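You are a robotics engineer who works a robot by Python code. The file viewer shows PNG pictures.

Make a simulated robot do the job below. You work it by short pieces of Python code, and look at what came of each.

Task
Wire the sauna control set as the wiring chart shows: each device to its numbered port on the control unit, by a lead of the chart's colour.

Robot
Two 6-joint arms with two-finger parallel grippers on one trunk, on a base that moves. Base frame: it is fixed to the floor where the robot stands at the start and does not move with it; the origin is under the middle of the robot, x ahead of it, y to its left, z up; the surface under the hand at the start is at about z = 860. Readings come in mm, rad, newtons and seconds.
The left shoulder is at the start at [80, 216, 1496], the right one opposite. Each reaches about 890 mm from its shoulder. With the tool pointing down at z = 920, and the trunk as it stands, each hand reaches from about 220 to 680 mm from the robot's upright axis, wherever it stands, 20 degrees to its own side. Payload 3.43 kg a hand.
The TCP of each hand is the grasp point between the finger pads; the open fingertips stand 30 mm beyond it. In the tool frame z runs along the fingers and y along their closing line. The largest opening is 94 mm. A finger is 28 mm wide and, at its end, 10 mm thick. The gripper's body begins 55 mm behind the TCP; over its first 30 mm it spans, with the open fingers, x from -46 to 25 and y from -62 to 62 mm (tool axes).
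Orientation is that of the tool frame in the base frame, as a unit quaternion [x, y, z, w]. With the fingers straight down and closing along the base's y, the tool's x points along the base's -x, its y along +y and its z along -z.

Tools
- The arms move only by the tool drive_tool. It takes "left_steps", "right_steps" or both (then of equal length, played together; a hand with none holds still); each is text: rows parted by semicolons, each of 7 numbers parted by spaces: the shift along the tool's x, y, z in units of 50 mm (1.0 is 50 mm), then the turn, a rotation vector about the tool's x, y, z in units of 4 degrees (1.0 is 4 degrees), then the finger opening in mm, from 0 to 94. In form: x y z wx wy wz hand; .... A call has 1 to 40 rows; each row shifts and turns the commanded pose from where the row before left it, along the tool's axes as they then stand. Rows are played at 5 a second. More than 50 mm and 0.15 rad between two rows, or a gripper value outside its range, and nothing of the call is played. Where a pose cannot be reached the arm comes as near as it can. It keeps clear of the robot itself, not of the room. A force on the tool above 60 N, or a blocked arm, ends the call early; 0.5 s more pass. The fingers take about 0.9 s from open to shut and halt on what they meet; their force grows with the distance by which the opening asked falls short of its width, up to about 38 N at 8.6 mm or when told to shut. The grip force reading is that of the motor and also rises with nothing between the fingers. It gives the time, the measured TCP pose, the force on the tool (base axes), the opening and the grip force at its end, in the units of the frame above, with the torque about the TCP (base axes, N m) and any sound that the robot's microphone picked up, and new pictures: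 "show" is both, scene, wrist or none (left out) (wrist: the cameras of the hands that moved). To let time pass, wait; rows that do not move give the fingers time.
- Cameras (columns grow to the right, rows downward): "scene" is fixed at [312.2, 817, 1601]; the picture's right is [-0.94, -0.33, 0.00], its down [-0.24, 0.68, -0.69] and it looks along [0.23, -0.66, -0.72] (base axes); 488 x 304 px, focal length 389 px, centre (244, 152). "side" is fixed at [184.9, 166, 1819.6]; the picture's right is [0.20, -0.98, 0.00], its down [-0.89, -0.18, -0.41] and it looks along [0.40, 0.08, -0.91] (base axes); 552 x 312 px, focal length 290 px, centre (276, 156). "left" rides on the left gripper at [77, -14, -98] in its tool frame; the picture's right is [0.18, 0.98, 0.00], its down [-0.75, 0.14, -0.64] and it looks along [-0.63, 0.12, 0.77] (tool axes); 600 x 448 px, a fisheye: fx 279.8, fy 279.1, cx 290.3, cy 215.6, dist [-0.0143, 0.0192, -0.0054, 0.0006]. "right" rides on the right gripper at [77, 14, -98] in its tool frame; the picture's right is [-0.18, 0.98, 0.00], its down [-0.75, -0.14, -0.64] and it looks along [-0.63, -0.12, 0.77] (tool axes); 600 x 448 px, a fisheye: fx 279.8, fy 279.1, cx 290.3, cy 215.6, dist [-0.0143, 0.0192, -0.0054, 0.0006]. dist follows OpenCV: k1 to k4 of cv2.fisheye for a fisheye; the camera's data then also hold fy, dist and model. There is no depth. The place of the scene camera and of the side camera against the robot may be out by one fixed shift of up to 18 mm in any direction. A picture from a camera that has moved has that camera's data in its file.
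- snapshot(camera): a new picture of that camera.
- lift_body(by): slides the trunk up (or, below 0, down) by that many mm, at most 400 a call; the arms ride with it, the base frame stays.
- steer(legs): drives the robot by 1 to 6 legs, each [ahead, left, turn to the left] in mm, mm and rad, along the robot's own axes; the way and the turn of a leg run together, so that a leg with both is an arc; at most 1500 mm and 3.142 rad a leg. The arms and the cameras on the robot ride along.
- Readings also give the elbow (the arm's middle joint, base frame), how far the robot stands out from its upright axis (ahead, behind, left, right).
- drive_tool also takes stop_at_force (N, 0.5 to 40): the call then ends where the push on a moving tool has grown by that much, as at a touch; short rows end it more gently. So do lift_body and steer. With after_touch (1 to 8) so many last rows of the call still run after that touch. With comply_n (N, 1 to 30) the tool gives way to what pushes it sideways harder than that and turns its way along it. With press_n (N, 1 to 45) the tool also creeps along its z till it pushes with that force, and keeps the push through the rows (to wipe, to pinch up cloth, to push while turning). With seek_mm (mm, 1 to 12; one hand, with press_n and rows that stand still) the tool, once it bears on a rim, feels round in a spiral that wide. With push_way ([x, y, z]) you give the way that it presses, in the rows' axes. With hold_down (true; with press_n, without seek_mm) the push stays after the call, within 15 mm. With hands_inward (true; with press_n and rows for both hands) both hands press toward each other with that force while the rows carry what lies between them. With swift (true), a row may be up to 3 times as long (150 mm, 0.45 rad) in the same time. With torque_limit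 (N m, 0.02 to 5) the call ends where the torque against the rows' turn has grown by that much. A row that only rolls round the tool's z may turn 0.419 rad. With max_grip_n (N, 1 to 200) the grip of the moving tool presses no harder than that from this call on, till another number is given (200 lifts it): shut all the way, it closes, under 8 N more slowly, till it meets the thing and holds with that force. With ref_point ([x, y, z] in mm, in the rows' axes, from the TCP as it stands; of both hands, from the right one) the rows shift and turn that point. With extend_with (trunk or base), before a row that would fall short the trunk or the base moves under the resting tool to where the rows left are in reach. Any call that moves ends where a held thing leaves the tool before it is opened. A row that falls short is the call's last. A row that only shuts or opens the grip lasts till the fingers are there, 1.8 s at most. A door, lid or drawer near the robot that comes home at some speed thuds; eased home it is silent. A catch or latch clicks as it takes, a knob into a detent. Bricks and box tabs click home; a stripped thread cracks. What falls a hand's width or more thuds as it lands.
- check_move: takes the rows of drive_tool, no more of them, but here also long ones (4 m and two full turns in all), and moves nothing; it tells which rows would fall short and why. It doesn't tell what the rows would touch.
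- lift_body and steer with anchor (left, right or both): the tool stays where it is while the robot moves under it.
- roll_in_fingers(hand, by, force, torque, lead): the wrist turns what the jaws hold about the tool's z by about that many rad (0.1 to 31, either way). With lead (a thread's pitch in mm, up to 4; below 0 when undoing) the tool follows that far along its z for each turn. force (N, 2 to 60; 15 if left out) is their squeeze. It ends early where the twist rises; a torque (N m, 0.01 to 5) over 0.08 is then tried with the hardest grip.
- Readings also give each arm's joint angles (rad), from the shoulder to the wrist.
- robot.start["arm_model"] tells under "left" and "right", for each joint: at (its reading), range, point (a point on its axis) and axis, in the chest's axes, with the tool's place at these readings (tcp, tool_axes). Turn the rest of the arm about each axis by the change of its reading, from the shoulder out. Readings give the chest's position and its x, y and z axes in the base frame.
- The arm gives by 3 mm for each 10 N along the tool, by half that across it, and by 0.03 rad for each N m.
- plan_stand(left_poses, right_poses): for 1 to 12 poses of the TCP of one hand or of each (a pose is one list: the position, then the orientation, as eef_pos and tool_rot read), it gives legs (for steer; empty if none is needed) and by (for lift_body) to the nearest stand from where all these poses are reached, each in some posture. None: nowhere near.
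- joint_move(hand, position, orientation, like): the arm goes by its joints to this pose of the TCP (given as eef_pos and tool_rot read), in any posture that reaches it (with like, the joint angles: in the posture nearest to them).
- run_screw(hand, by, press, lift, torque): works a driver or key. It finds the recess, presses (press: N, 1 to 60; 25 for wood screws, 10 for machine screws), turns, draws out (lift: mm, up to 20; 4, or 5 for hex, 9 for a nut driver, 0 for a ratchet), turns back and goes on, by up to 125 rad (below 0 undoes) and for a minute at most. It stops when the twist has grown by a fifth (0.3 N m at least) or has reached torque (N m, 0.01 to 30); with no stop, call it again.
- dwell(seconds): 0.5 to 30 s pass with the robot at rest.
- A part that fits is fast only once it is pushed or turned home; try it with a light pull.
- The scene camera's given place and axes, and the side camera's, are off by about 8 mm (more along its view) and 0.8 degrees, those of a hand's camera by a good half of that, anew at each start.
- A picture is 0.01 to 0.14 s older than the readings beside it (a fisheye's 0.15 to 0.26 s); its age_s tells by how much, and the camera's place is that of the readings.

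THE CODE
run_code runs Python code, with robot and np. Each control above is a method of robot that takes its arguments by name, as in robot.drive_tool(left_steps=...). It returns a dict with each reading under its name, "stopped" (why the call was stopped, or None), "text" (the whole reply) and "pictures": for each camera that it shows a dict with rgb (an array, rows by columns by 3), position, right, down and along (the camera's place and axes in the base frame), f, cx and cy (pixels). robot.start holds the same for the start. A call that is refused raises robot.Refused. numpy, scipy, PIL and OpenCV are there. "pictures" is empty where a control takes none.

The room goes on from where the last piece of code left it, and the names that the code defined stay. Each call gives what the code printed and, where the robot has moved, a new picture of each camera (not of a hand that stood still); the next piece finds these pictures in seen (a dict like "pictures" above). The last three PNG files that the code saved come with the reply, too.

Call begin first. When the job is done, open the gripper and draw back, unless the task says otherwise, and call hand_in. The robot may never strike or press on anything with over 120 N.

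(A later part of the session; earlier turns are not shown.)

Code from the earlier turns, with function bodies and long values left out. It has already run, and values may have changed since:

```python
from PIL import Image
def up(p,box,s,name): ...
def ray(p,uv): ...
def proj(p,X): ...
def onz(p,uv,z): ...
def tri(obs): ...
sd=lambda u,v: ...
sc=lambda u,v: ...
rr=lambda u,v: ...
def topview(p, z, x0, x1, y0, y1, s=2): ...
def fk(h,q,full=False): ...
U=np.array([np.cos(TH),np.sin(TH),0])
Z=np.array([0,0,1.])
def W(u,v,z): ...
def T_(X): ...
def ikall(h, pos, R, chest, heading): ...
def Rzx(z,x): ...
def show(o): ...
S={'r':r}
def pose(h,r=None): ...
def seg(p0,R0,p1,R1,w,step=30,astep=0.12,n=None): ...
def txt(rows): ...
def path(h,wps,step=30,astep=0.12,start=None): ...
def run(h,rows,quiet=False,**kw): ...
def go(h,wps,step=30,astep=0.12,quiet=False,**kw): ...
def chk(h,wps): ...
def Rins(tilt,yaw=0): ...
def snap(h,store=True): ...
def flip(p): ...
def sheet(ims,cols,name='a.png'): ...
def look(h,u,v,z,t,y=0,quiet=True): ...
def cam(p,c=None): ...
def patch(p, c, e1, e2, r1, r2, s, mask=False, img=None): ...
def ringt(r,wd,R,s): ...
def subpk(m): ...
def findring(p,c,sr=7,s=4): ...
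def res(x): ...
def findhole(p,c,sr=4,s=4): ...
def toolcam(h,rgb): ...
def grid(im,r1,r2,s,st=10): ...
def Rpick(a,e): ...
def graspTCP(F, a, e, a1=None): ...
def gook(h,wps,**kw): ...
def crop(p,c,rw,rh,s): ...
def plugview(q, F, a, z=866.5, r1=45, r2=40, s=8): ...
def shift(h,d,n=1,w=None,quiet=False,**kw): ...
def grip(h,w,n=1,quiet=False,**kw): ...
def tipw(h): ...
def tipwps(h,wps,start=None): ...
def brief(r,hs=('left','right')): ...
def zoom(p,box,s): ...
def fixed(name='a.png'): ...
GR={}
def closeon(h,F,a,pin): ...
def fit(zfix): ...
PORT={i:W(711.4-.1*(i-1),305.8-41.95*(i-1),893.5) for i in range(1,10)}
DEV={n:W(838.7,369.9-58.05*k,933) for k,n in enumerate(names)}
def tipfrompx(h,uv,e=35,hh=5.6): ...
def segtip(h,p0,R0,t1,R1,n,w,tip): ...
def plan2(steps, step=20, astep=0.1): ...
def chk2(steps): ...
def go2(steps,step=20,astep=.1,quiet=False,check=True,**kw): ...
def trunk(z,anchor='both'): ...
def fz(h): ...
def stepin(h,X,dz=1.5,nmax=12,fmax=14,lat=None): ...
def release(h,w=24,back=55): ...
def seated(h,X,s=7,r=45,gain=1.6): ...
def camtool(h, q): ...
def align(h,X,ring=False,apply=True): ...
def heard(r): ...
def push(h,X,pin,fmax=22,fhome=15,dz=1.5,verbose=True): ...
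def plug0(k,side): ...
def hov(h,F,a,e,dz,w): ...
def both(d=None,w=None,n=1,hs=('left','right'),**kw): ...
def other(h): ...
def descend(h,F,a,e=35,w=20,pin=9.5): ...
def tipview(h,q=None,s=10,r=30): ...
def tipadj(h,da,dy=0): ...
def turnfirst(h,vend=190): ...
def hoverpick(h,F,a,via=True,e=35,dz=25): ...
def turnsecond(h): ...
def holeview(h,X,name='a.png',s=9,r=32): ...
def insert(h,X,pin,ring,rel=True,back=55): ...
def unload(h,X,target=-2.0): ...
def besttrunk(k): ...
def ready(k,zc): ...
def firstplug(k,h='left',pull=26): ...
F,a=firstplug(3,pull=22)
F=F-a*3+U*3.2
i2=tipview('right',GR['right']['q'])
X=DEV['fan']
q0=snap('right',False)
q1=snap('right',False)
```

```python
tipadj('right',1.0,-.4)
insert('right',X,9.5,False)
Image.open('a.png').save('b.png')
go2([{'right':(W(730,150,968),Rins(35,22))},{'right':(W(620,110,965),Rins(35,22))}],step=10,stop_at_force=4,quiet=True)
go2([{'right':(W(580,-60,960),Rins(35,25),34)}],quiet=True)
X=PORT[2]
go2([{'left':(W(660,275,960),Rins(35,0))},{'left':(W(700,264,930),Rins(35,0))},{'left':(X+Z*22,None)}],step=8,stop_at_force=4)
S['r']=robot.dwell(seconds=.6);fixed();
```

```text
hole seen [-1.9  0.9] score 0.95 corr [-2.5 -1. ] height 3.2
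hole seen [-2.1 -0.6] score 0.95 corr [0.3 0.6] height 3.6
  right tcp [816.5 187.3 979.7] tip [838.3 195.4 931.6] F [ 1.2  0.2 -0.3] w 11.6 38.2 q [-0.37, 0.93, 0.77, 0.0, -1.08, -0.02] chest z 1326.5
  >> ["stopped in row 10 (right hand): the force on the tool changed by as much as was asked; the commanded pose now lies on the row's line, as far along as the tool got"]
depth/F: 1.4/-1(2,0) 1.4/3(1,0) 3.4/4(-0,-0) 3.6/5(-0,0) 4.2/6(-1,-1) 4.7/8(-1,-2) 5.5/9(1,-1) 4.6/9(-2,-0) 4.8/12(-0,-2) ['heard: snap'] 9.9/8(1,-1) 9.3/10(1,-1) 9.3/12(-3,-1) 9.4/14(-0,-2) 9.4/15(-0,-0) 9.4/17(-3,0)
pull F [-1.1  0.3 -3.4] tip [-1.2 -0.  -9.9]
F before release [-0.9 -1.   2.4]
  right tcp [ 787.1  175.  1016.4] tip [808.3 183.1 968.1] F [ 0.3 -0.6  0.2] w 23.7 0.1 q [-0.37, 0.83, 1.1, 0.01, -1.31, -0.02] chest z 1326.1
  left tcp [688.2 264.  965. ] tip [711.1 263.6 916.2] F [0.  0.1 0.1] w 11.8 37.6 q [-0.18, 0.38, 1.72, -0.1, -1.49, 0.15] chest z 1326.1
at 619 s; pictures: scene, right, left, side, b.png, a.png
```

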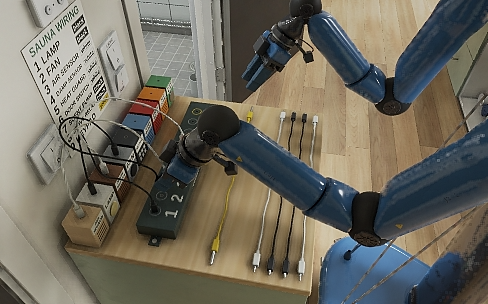

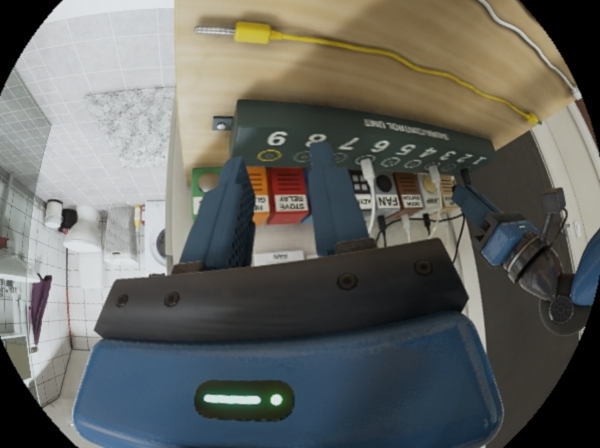

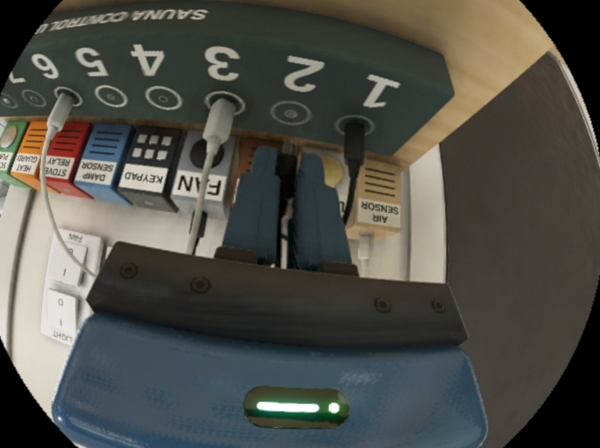

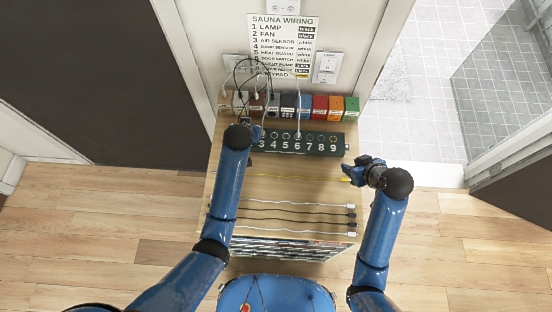

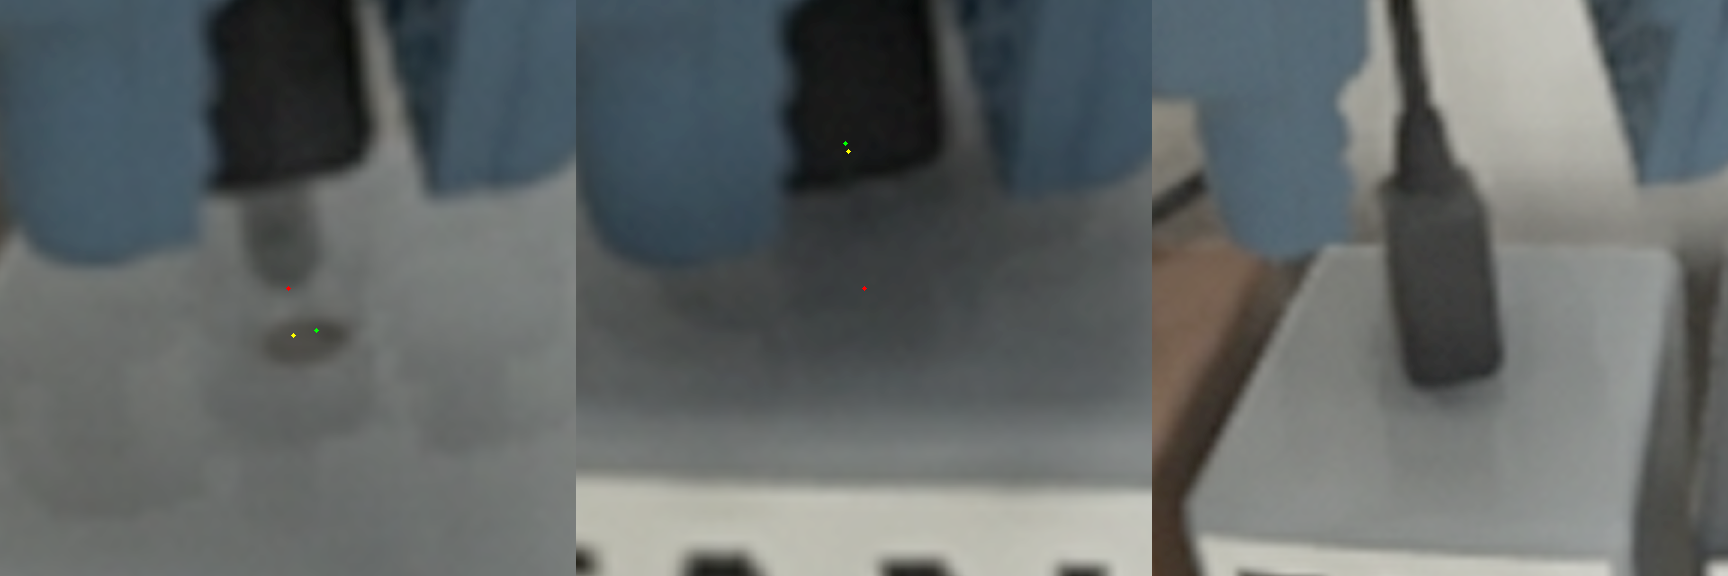

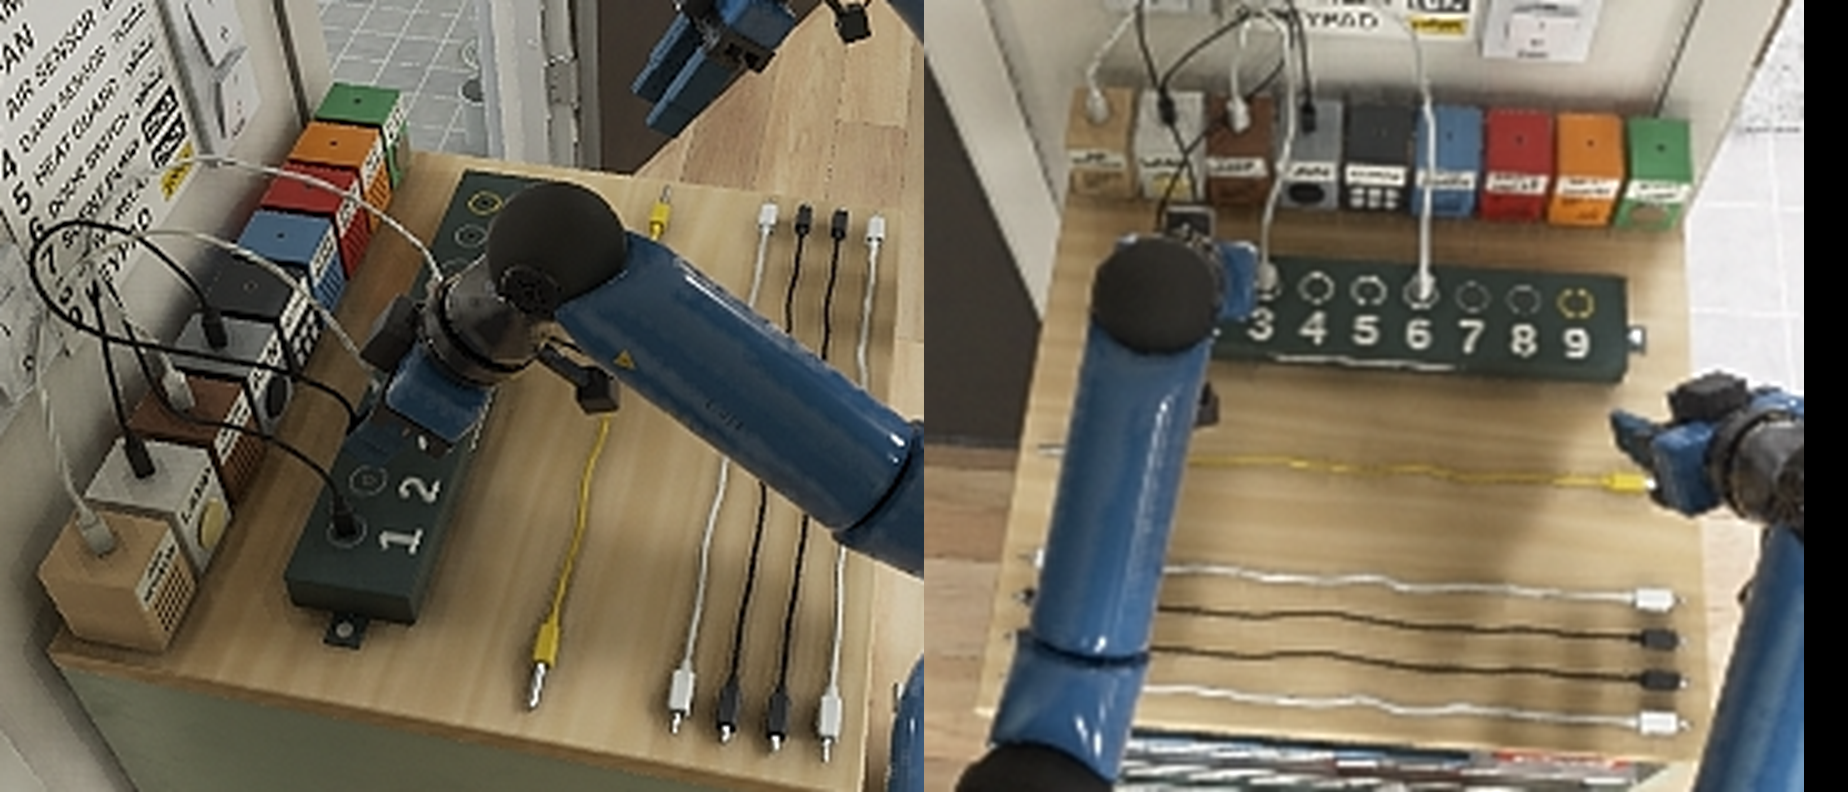

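```python
insert('left',X,9.5,True)
Image.open('a.png').save('b.png')
go2([{'left':(W(600,290,950),Rins(35,-10))}],quiet=True)
ready(2,1440)
F,a=firstplug(2,pull=45)
```

```text
hole seen [ 1.7 -0. ] score 0.63 corr [ 0.5 -0.8] height 6.0
hole seen [ 0.4 -0.3] score 0.63 corr [-0.   0.3] height 5.0
  left tcp [690.2 263.8 942.6] tip [713.1 263.4 893.8] F [0.1 0.6 0. ] w 11.8 37.8 q [-0.18, 0.36, 1.68, -0.11, -1.43, 0.16] chest z 1326.1
  >> ["stopped in row 8 (left hand): the force on the tool changed by as much as was asked; the commanded pose now lies on the row's line, as far along as the tool got"]
depth/F: -0.2/0(0,0) -0.5/2(0,1) 1.7/3(0,1) 3.1/4(-0,0) 2.4/4(0,1) 2.5/7(-0,-0) 4.5/7(-0,0) 4.8/10(-1,0) 4.4/10(-1,1) 4.5/12(-1,-2) ['heard: snap'] 6.5/9(-1,1) 9.2/10(-1,-0) 9.1/13(-1,-0) 9.1/14(-1,1) 9.1/18(-0,0)
pull F [-1.5 -1.9 -4.6] tip [ 0.4 -0.8 -9.6]
F before release [-3.4 -2.1  2.2]
  left tcp [656.5 264.7 977.2] tip [679.3 264.3 928.3] F [ 0.1  0.6 -0.5] w 23.7 0.0 q [-0.19, 0.32, 1.86, -0.11, -1.57, 0.15] chest z 1326.8
  left tcp [568.9 416.4 992.7]  F [-0.2 -0.2 -0.4] w 33.7 0.1 q [0.33, 0.06, 1.89, 0.41, -1.5, -0.7] chest z 1437.7
  right tcp [ 570.1 -143.2  990.6]  F [0.2 0.3 0. ] w 33.8 0.0 q [0.3, 0.05, 1.89, 0.4, -1.48, -0.68] chest z 1437.7
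  left tcp [569.6 326.1 914.3]  F [-0.  -0.3 -0.1] w 33.7 0.0 q [-0.39, 0.43, 0.96, -0.89, -1.78, -1.19] chest z 1437.7
corner z 859.4 True
width 11.6 TIP [19.1 -0.4 66.8]
  left tcp [542.7 342.3 984.3] tip [558.2 326.  918.6] F [-0.2 -0.5 -0.8] w 11.6 38.4 q [0.22, 0.02, 1.91, 0.51, -1.58, -0.92] chest z 1437.7
  right tcp [568.6  -4.  912.8]  F [ 0.3 -0.2 -0.5] w 33.8 0.2 q [-0.5, 0.55, 0.76, -0.83, -1.81, -1.06] chest z 1437.7
at 682 s; pictures: scene, right, left, side, b.png, a.png
```

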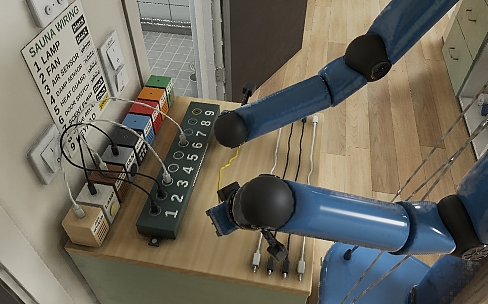

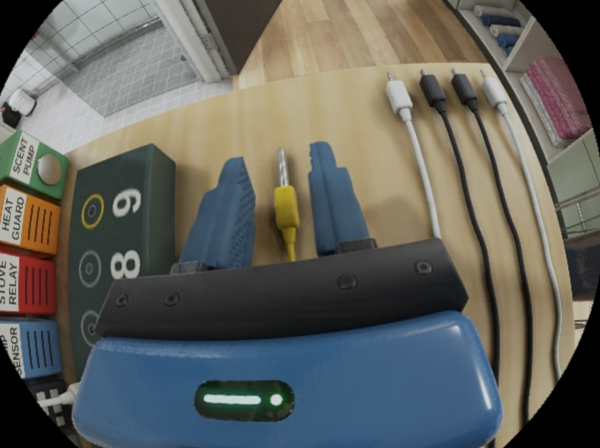

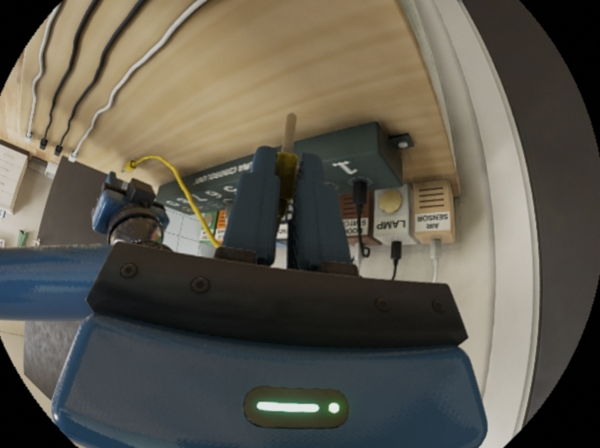

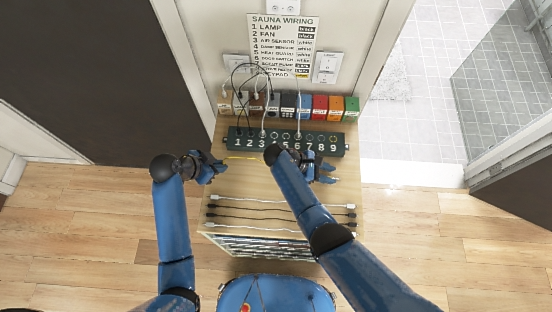

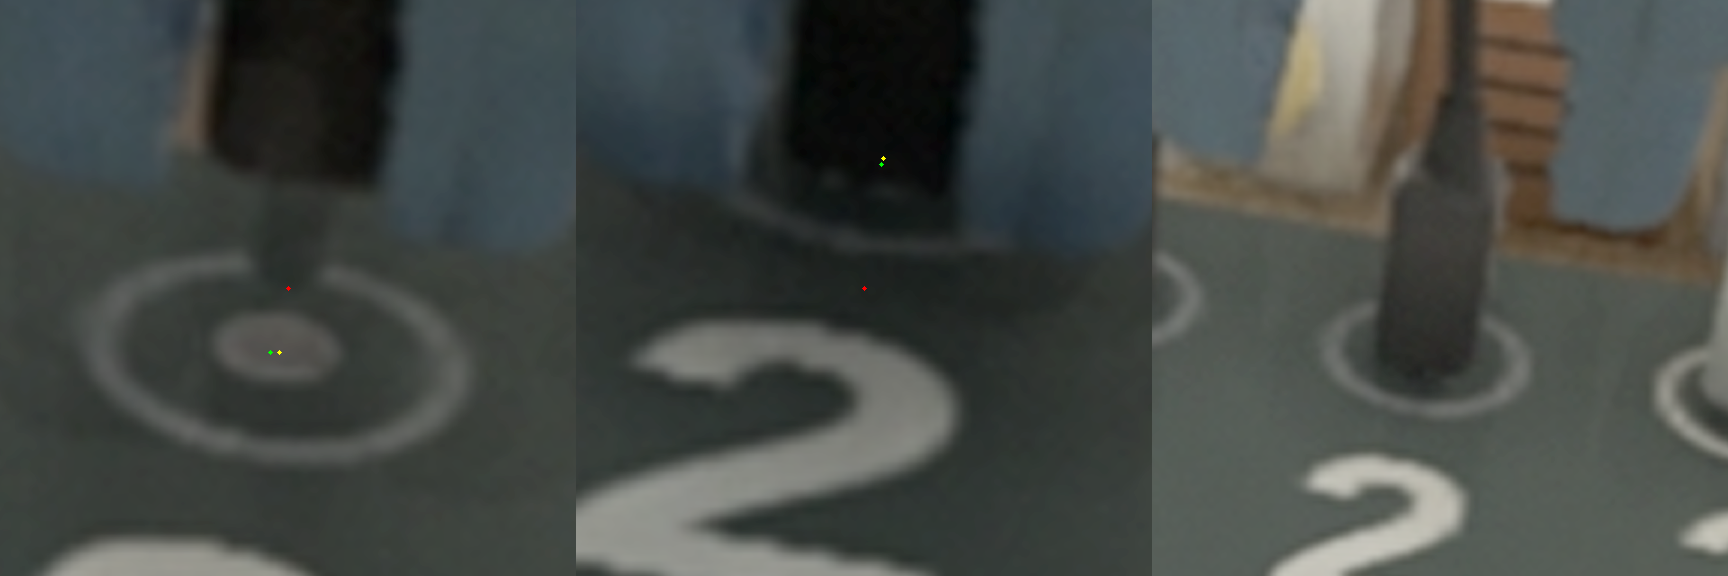

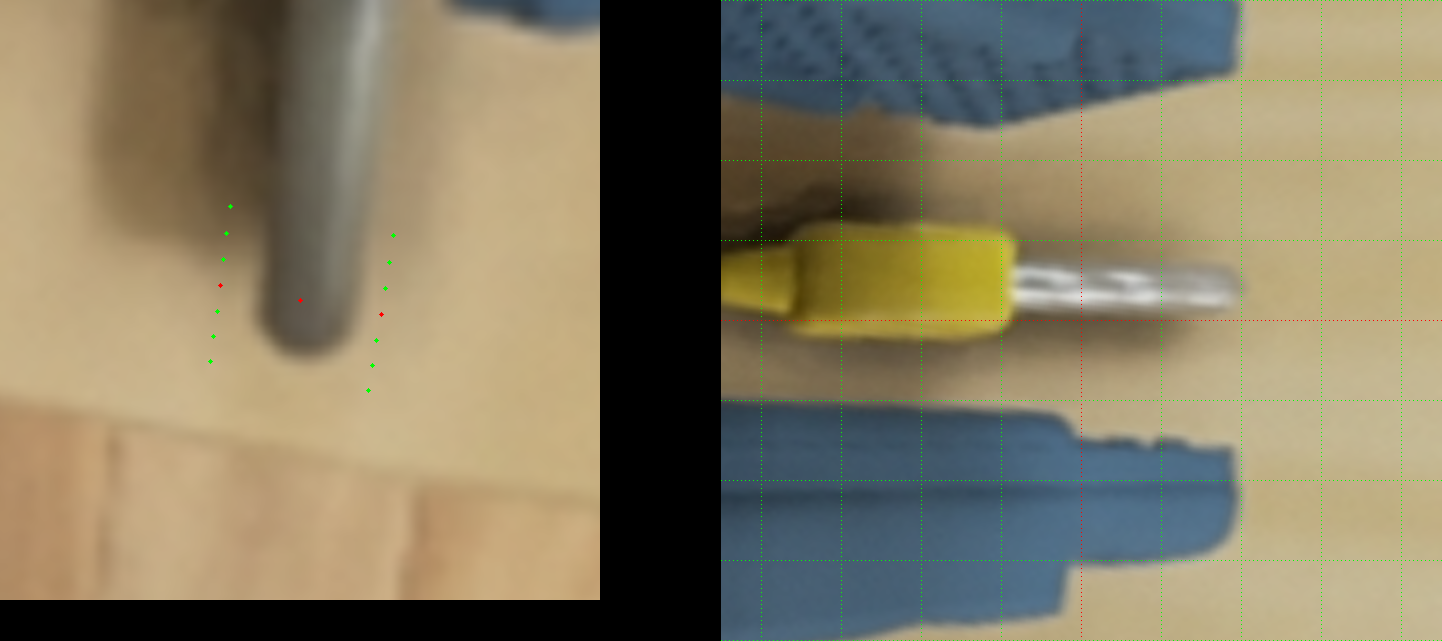

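```python
tipadj('left',4.0,-.6)
F=F-a*9.7+U*4.8
descend('right',F,a,pin=30);i2=tipview('right',GR['right']['q'])
t=tipw('right');go2([{'right':(t+Z*45,None)},{'right':(W(560,20,920),Rins(35,45))}],step=15,astep=.09,quiet=True)
go2([{'left':(W(600,180,955),Rins(35,-10)),'right':(W(580,-100,960),Rins(35,25))}],quiet=True)
trunk(1340)
X=DEV['keypad']
print(chk2([{'right':(W(620,-90,985),None),'left':(W(730,158,955),None)},{'left':(X+Z*20,None)},{'left':(X-Z*38,None)}]))
go2([{'right':(W(620,-90,985),None),'left':(W(730,158,955),None)}],step=8,stop_at_force=4,quiet=True)
go2([{'right':(W(650,-70,985),None),'left':(X+Z*18,None)}],step=6,stop_at_force=4)
S['r']=robot.dwell(seconds=.6);q1=snap('left',False)
sheet([i2,flip(q1)],2,'b.png');fixed();
```

```text
corner z 860.2 True
width 11.8 TIP [20.7  0.2 69. ]
  left tcp [ 580.3  187.1 1025.7] tip [602.7 181.9 956.1] F [ 0.4 -0.2  0.1] w 11.6 37.9 q [-0.38, 0.24, 2.11, -0.12, -1.74, 0.15] chest z 1341.7
  right tcp [ 558.8 -110.6 1030. ] tip [ 579.3 -101.3  961.6] F [-0.3 -0.1  0.5] w 11.7 38.1 q [0.22, 0.18, 2.21, 0.37, -1.86, -0.45] chest z 1341.7
every row is in reach
  left tcp [ 816.   143.6 1022.1] tip [838.4 138.4 952.5] F [0.5 1.  0.1] w 11.6 38.3 q [-0.3, 0.85, 1.02, -0.08, -1.26, 0.13] chest z 1341.7
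  right tcp [ 629.7  -78.7 1054.4] tip [650.3 -69.4 986. ] F [ 0.1 -0.8 -0.6] w 11.7 38.5 q [0.1, 0.37, 2.02, 0.31, -1.83, -0.38] chest z 1341.7
at 709 s; pictures: scene, right, left, side, b.png, a.png
```

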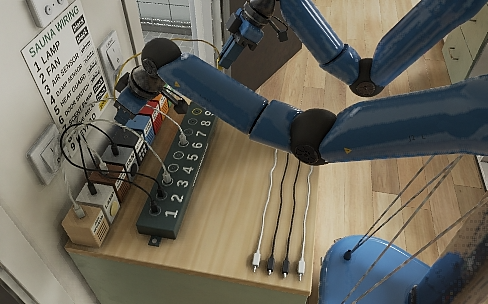

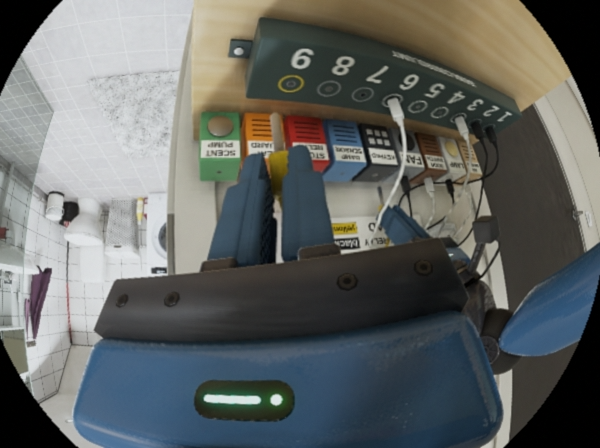

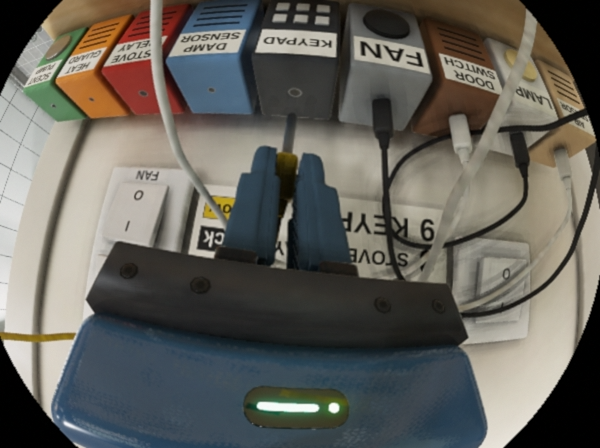

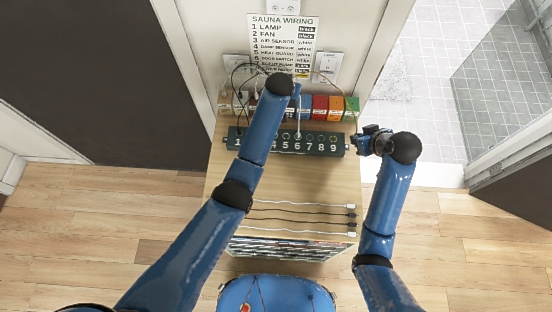

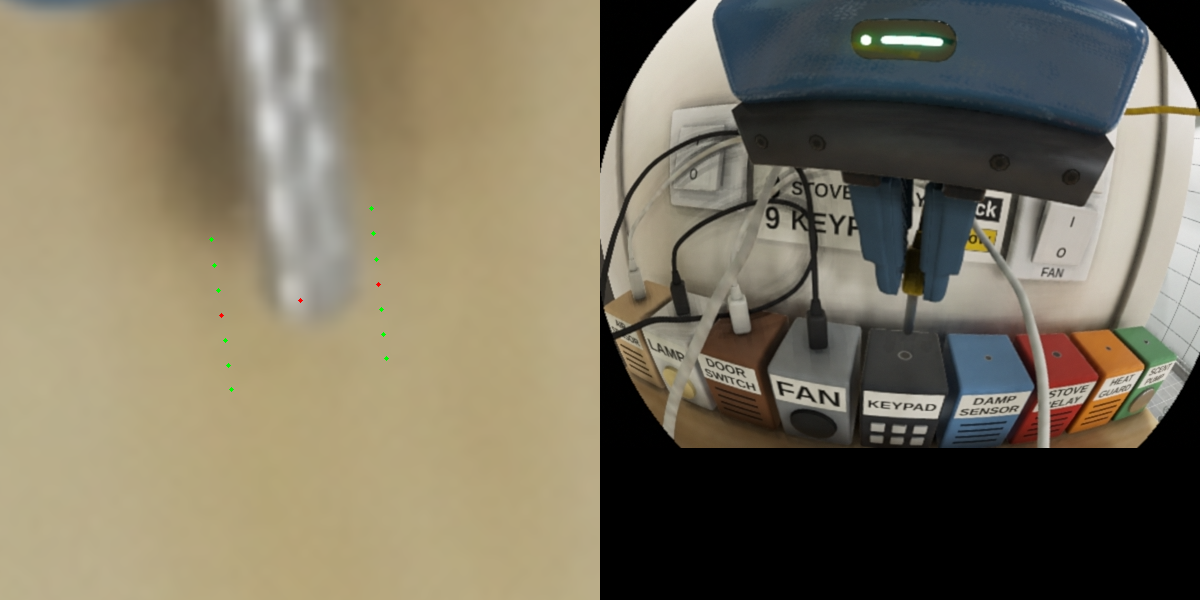

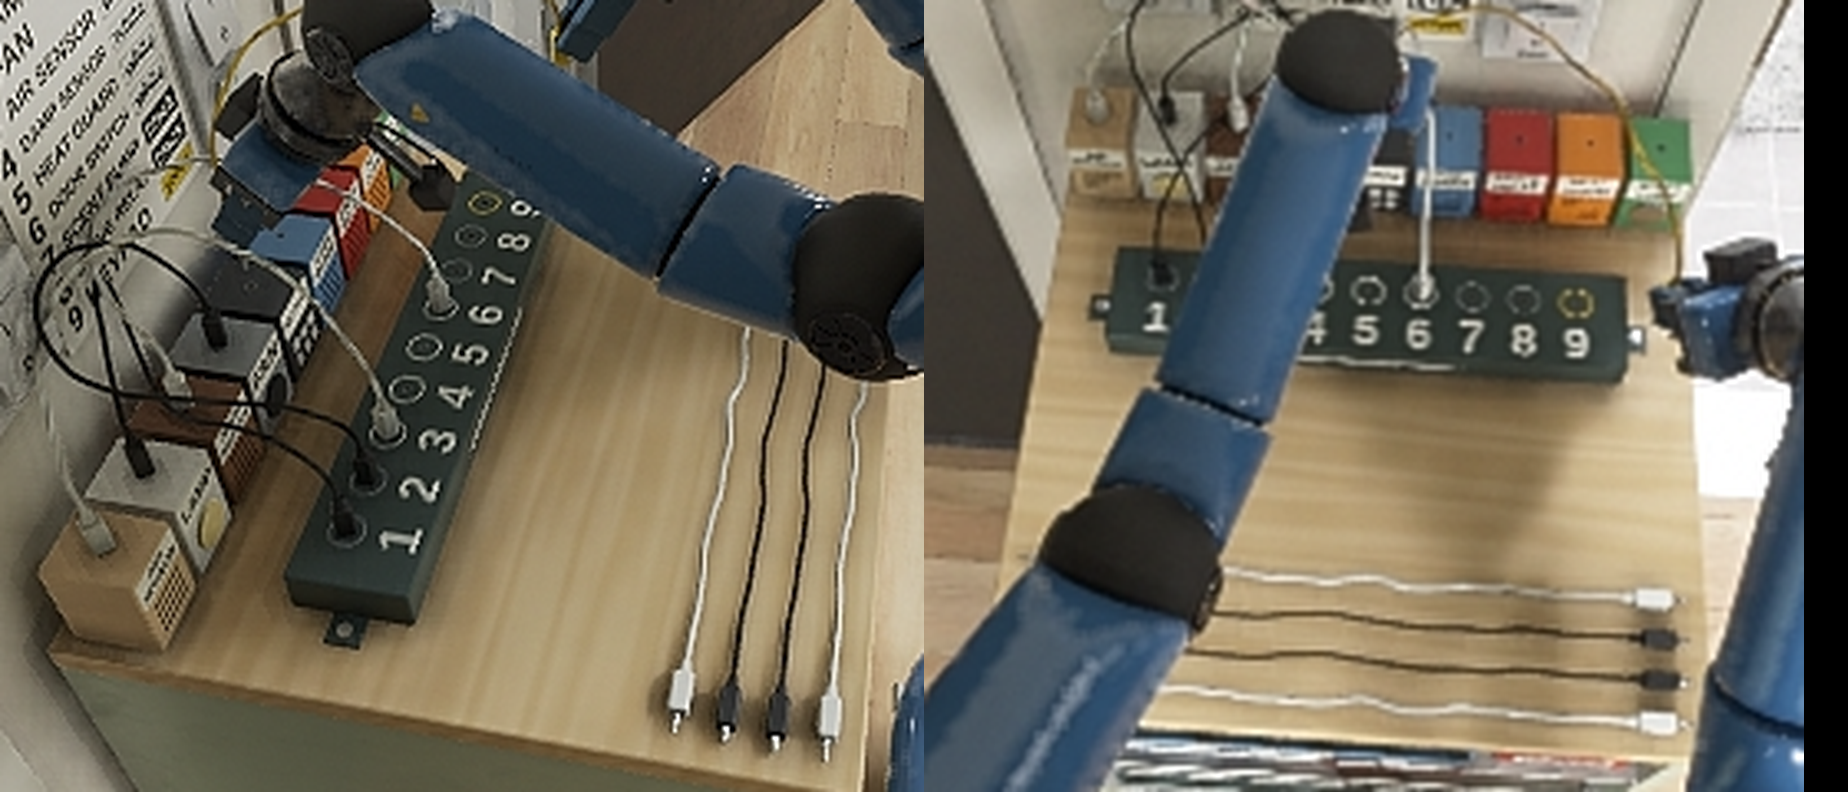

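```python
tipadj('right',1.7,-.7)
insert('left',X,30,False)
```

```text
hole seen [1.8 0.5] score 0.79 corr [0.4 0.7] height 5.6
hole seen [1.8 0.5] score 0.72 corr [0.4 0.7] height 5.7
depth/F: 2.5/1(-0,-2) 6.2/1(2,-2) 4.9/0(2,-1) 8.0/0(3,-1) 10.5/-0(0,-2) 11.4/1(2,-2) 11.7/2(-0,0) 12.6/3(-0,-1) 13.1/4(0,-1) 15.8/2(1,-1) 16.8/2(-0,-0) 18.7/4(-0,1) 19.1/6(0,1) 19.6/7(-1,0) 20.1/9(-0,1) 20.5/9(-1,0) 21.6/10(-2,1) 21.9/11(-1,1) 24.9/9(-1,1) 26.4/9(1,1) 26.8/9(-1,1) 28.3/8(1,-1) ['heard: snap'] 30.5/9(-0,-2) 30.7/9(1,-2) 30.8/12(-1,1) 30.8/13(1,1) 30.8/16(-2,0)
pull F [-1.1  0.3 -2.3] tip [  0.3  -1.4 -30.9]
F before release [0.9 1.3 2.8]
  left tcp [ 785.5  147.3 1015.3] tip [807.7 142.5 945.6] F [-0.4 -0.5 -0.3] w 24.0 0.0 q [-0.31, 0.75, 1.2, -0.08, -1.34, 0.13] chest z 1341.5
at 754 s; pictures: scene, left, side, a.png
```

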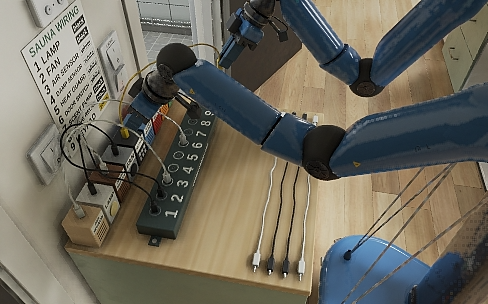

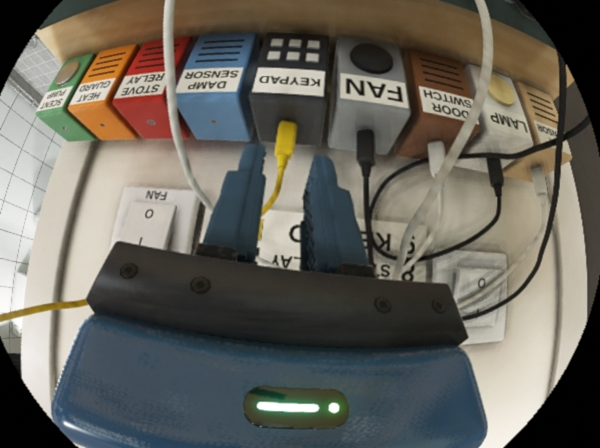

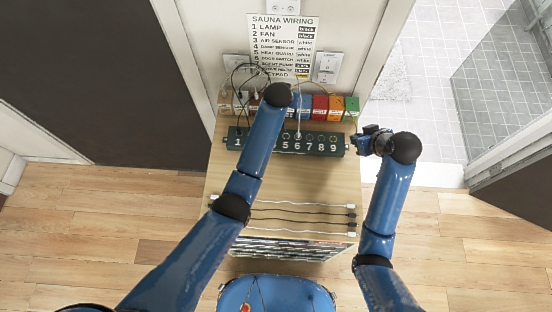

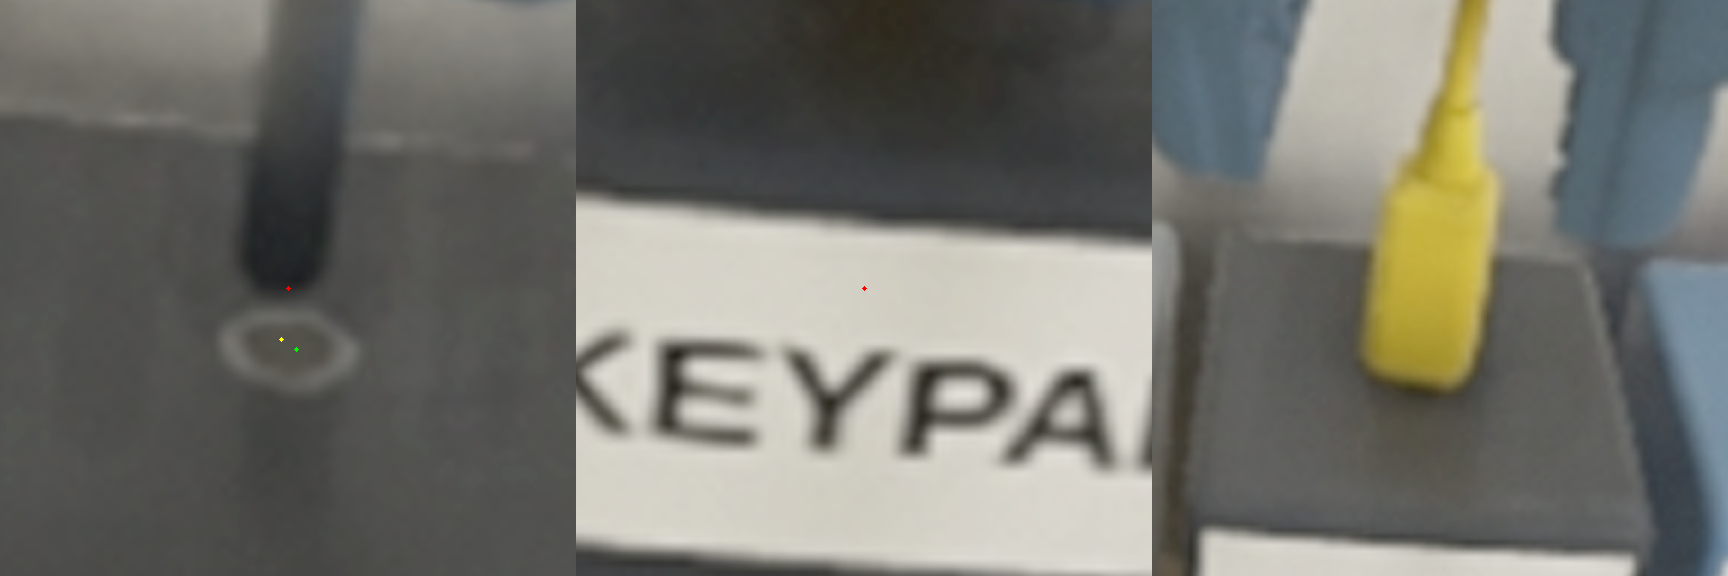

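```python
go2([{'left':(W(730,158,968),None)},{'left':(W(620,180,965),None)}],step=10,stop_at_force=4,quiet=True)
go2([{'left':(W(580,400,955),Rins(35,-25),34)}],quiet=True)
X=PORT[9]
go2([{'right':(W(700,-35,940),Rins(35,15))},{'right':(X+Z*22,None)}],step=10,quiet=True)
insert('right',X,30,True)
go2([{'right':(W(600,-70,955),Rins(35,25),34)}],quiet=True);fixed('b.png');
```

```text
hole seen [2.1 0.6] score 0.74 corr [1.4 1.4] height 5.9
hole seen [ 0.7 -0.1] score 0.69 corr [0.5 0.2] height 5.7
depth/F: 3.2/0(0,-0) 4.4/-0(1,-1) 5.1/-1(1,-1) 8.2/0(-0,-0) 8.2/-0(1,0) 10.1/0(0,-0) 11.4/2(0,1) 10.3/4(-0,-2) 13.3/2(1,-1) 15.2/3(-0,-1) 15.9/3(-0,0) 18.5/4(-0,-0) 19.0/5(-1,-1) 17.1/7(-1,0) 19.0/9(-1,-1) 19.1/10(-0,-0) 19.5/12(-1,-1) 23.4/9(-0,-1) 23.7/8(-1,-1) 25.5/9(-1,-1) 25.6/10(1,0) ['heard: snap'] 28.0/9(1,-1) 30.1/9(2,-1) 30.2/11(1,-0) 30.2/15(-0,-1) 30.2/17(-1,-0)
pull F [ 1.7 -1.6 -1.3] tip [  0.6  -1.4 -29.8]
F before release [1.8 0.5 3.9]
  right tcp [658.6 -45.7 978. ] tip [680.4 -40.4 907.8] F [-0.3  0.1  0. ] w 23.8 0.1 q [-0.02, 0.3, 1.84, 0.14, -1.54, -0.21] chest z 1341.0
at 814 s; pictures: scene, right, left, side, a.png, b.png
```

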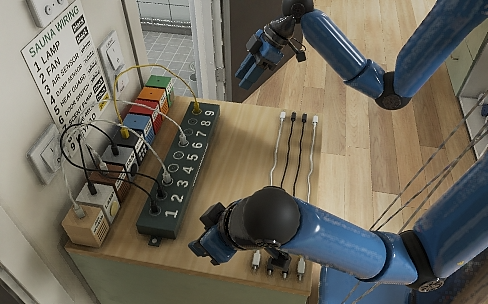

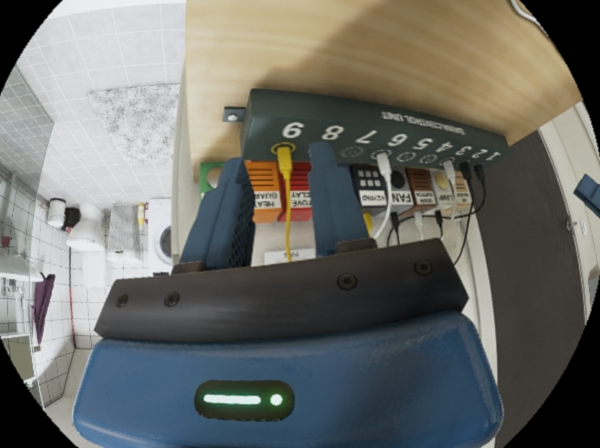

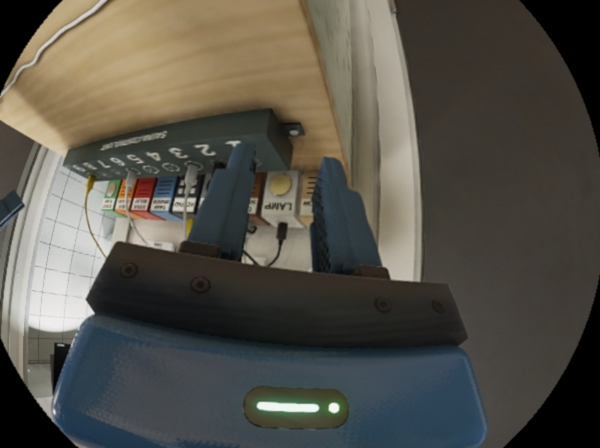

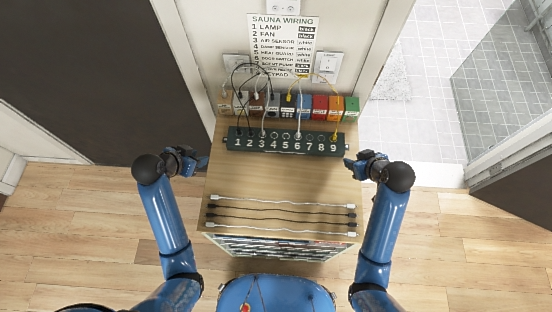

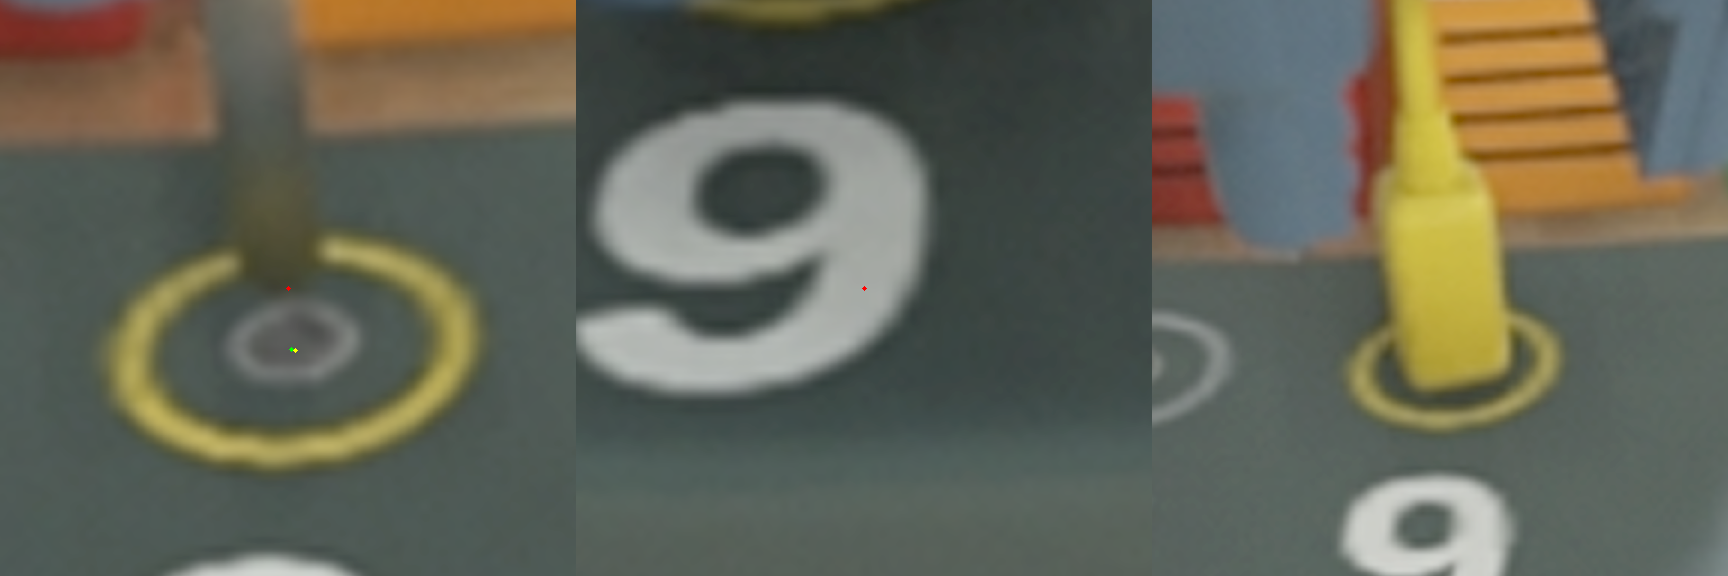

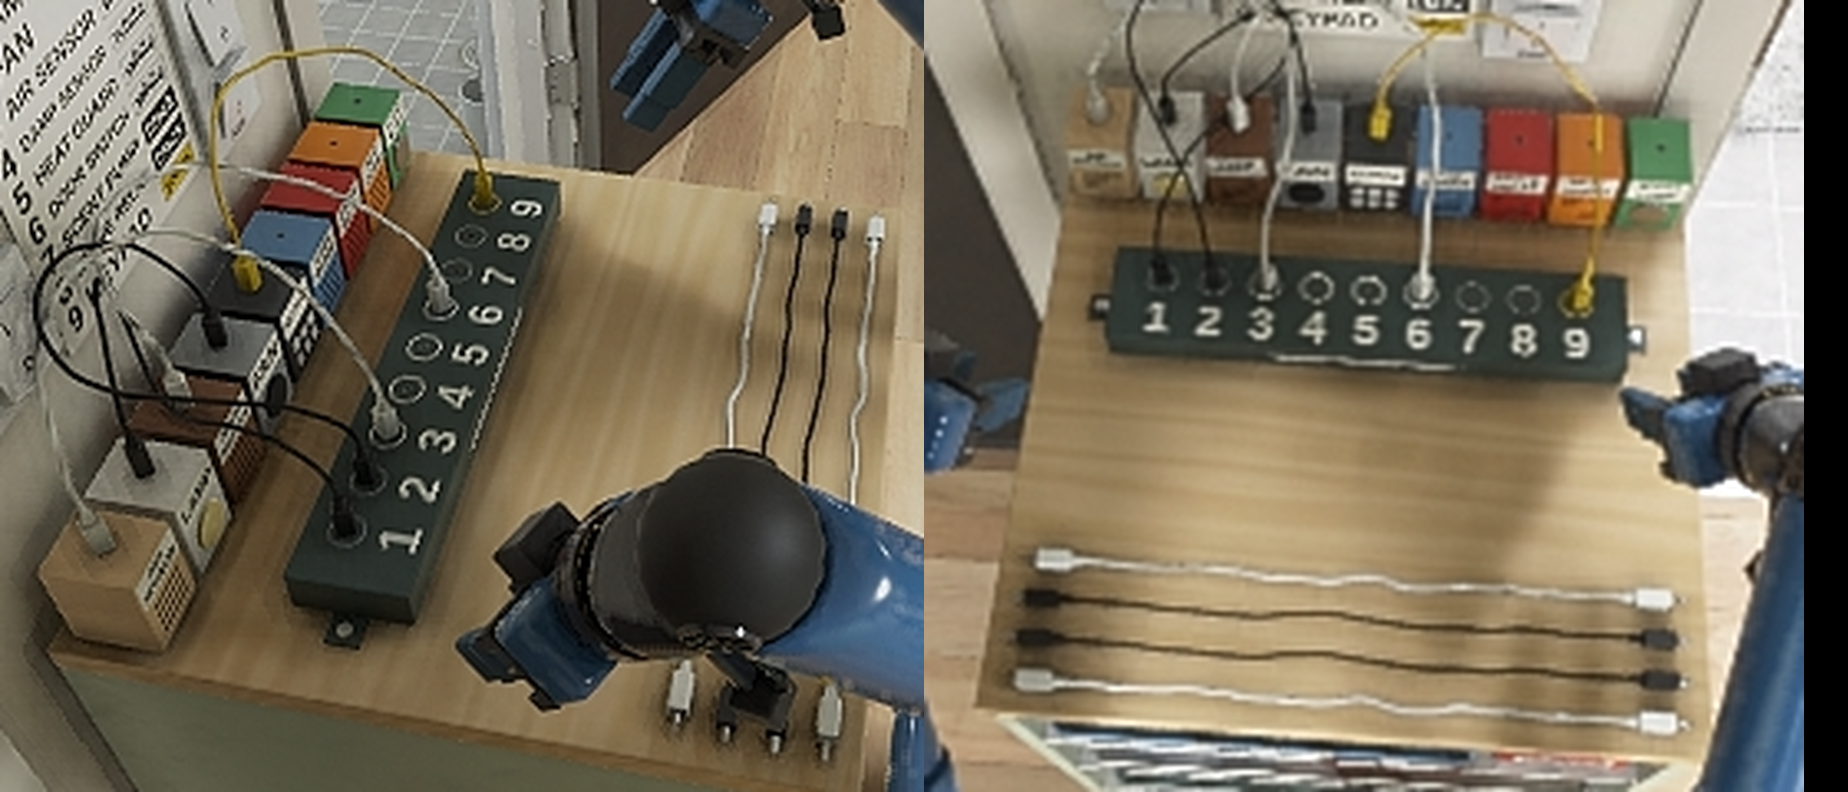

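```python
ready(5,1495)
F,a=firstplug(5,pull=33)
```

```text
left tcp [498.8 417.9 993.9]  F [-0.8 -0.9  0.7] w 33.8 0.0 q [0.41, -0.15, 1.92, 0.46, -1.36, -0.84] chest z 1495.9
  right tcp [ 499.2 -142.8  992.7]  F [ 0.3 -0.5  0.2] w 33.7 0.1 q [0.37, -0.15, 1.93, 0.44, -1.36, -0.82] chest z 1495.9
  left tcp [480.1 341.8 913.4]  F [-0.8  0.2  0. ] w 33.8 0.0 q [-0.44, 0.2, 1.11, -0.85, -1.77, -1.1] chest z 1496.5
corner z 860.5 True
width 11.7 TIP [10.9 -0.4 55. ]
  left tcp [452.8 344.  972.2] tip [468.4 327.8 920.8] F [ 0.6  0.  -0.3] w 11.7 38.3 q [0.3, -0.25, 1.95, 0.54, -1.41, -1.09] chest z 1496.0
  right tcp [481.2 -30.5 914.6]  F [ 0.2 -0.5  0.9] w 33.7 0.1 q [-0.55, 0.26, 1.02, -0.81, -1.82, -1.02] chest z 1496.0
at 842 s; pictures: scene, right, left, side, a.png
```

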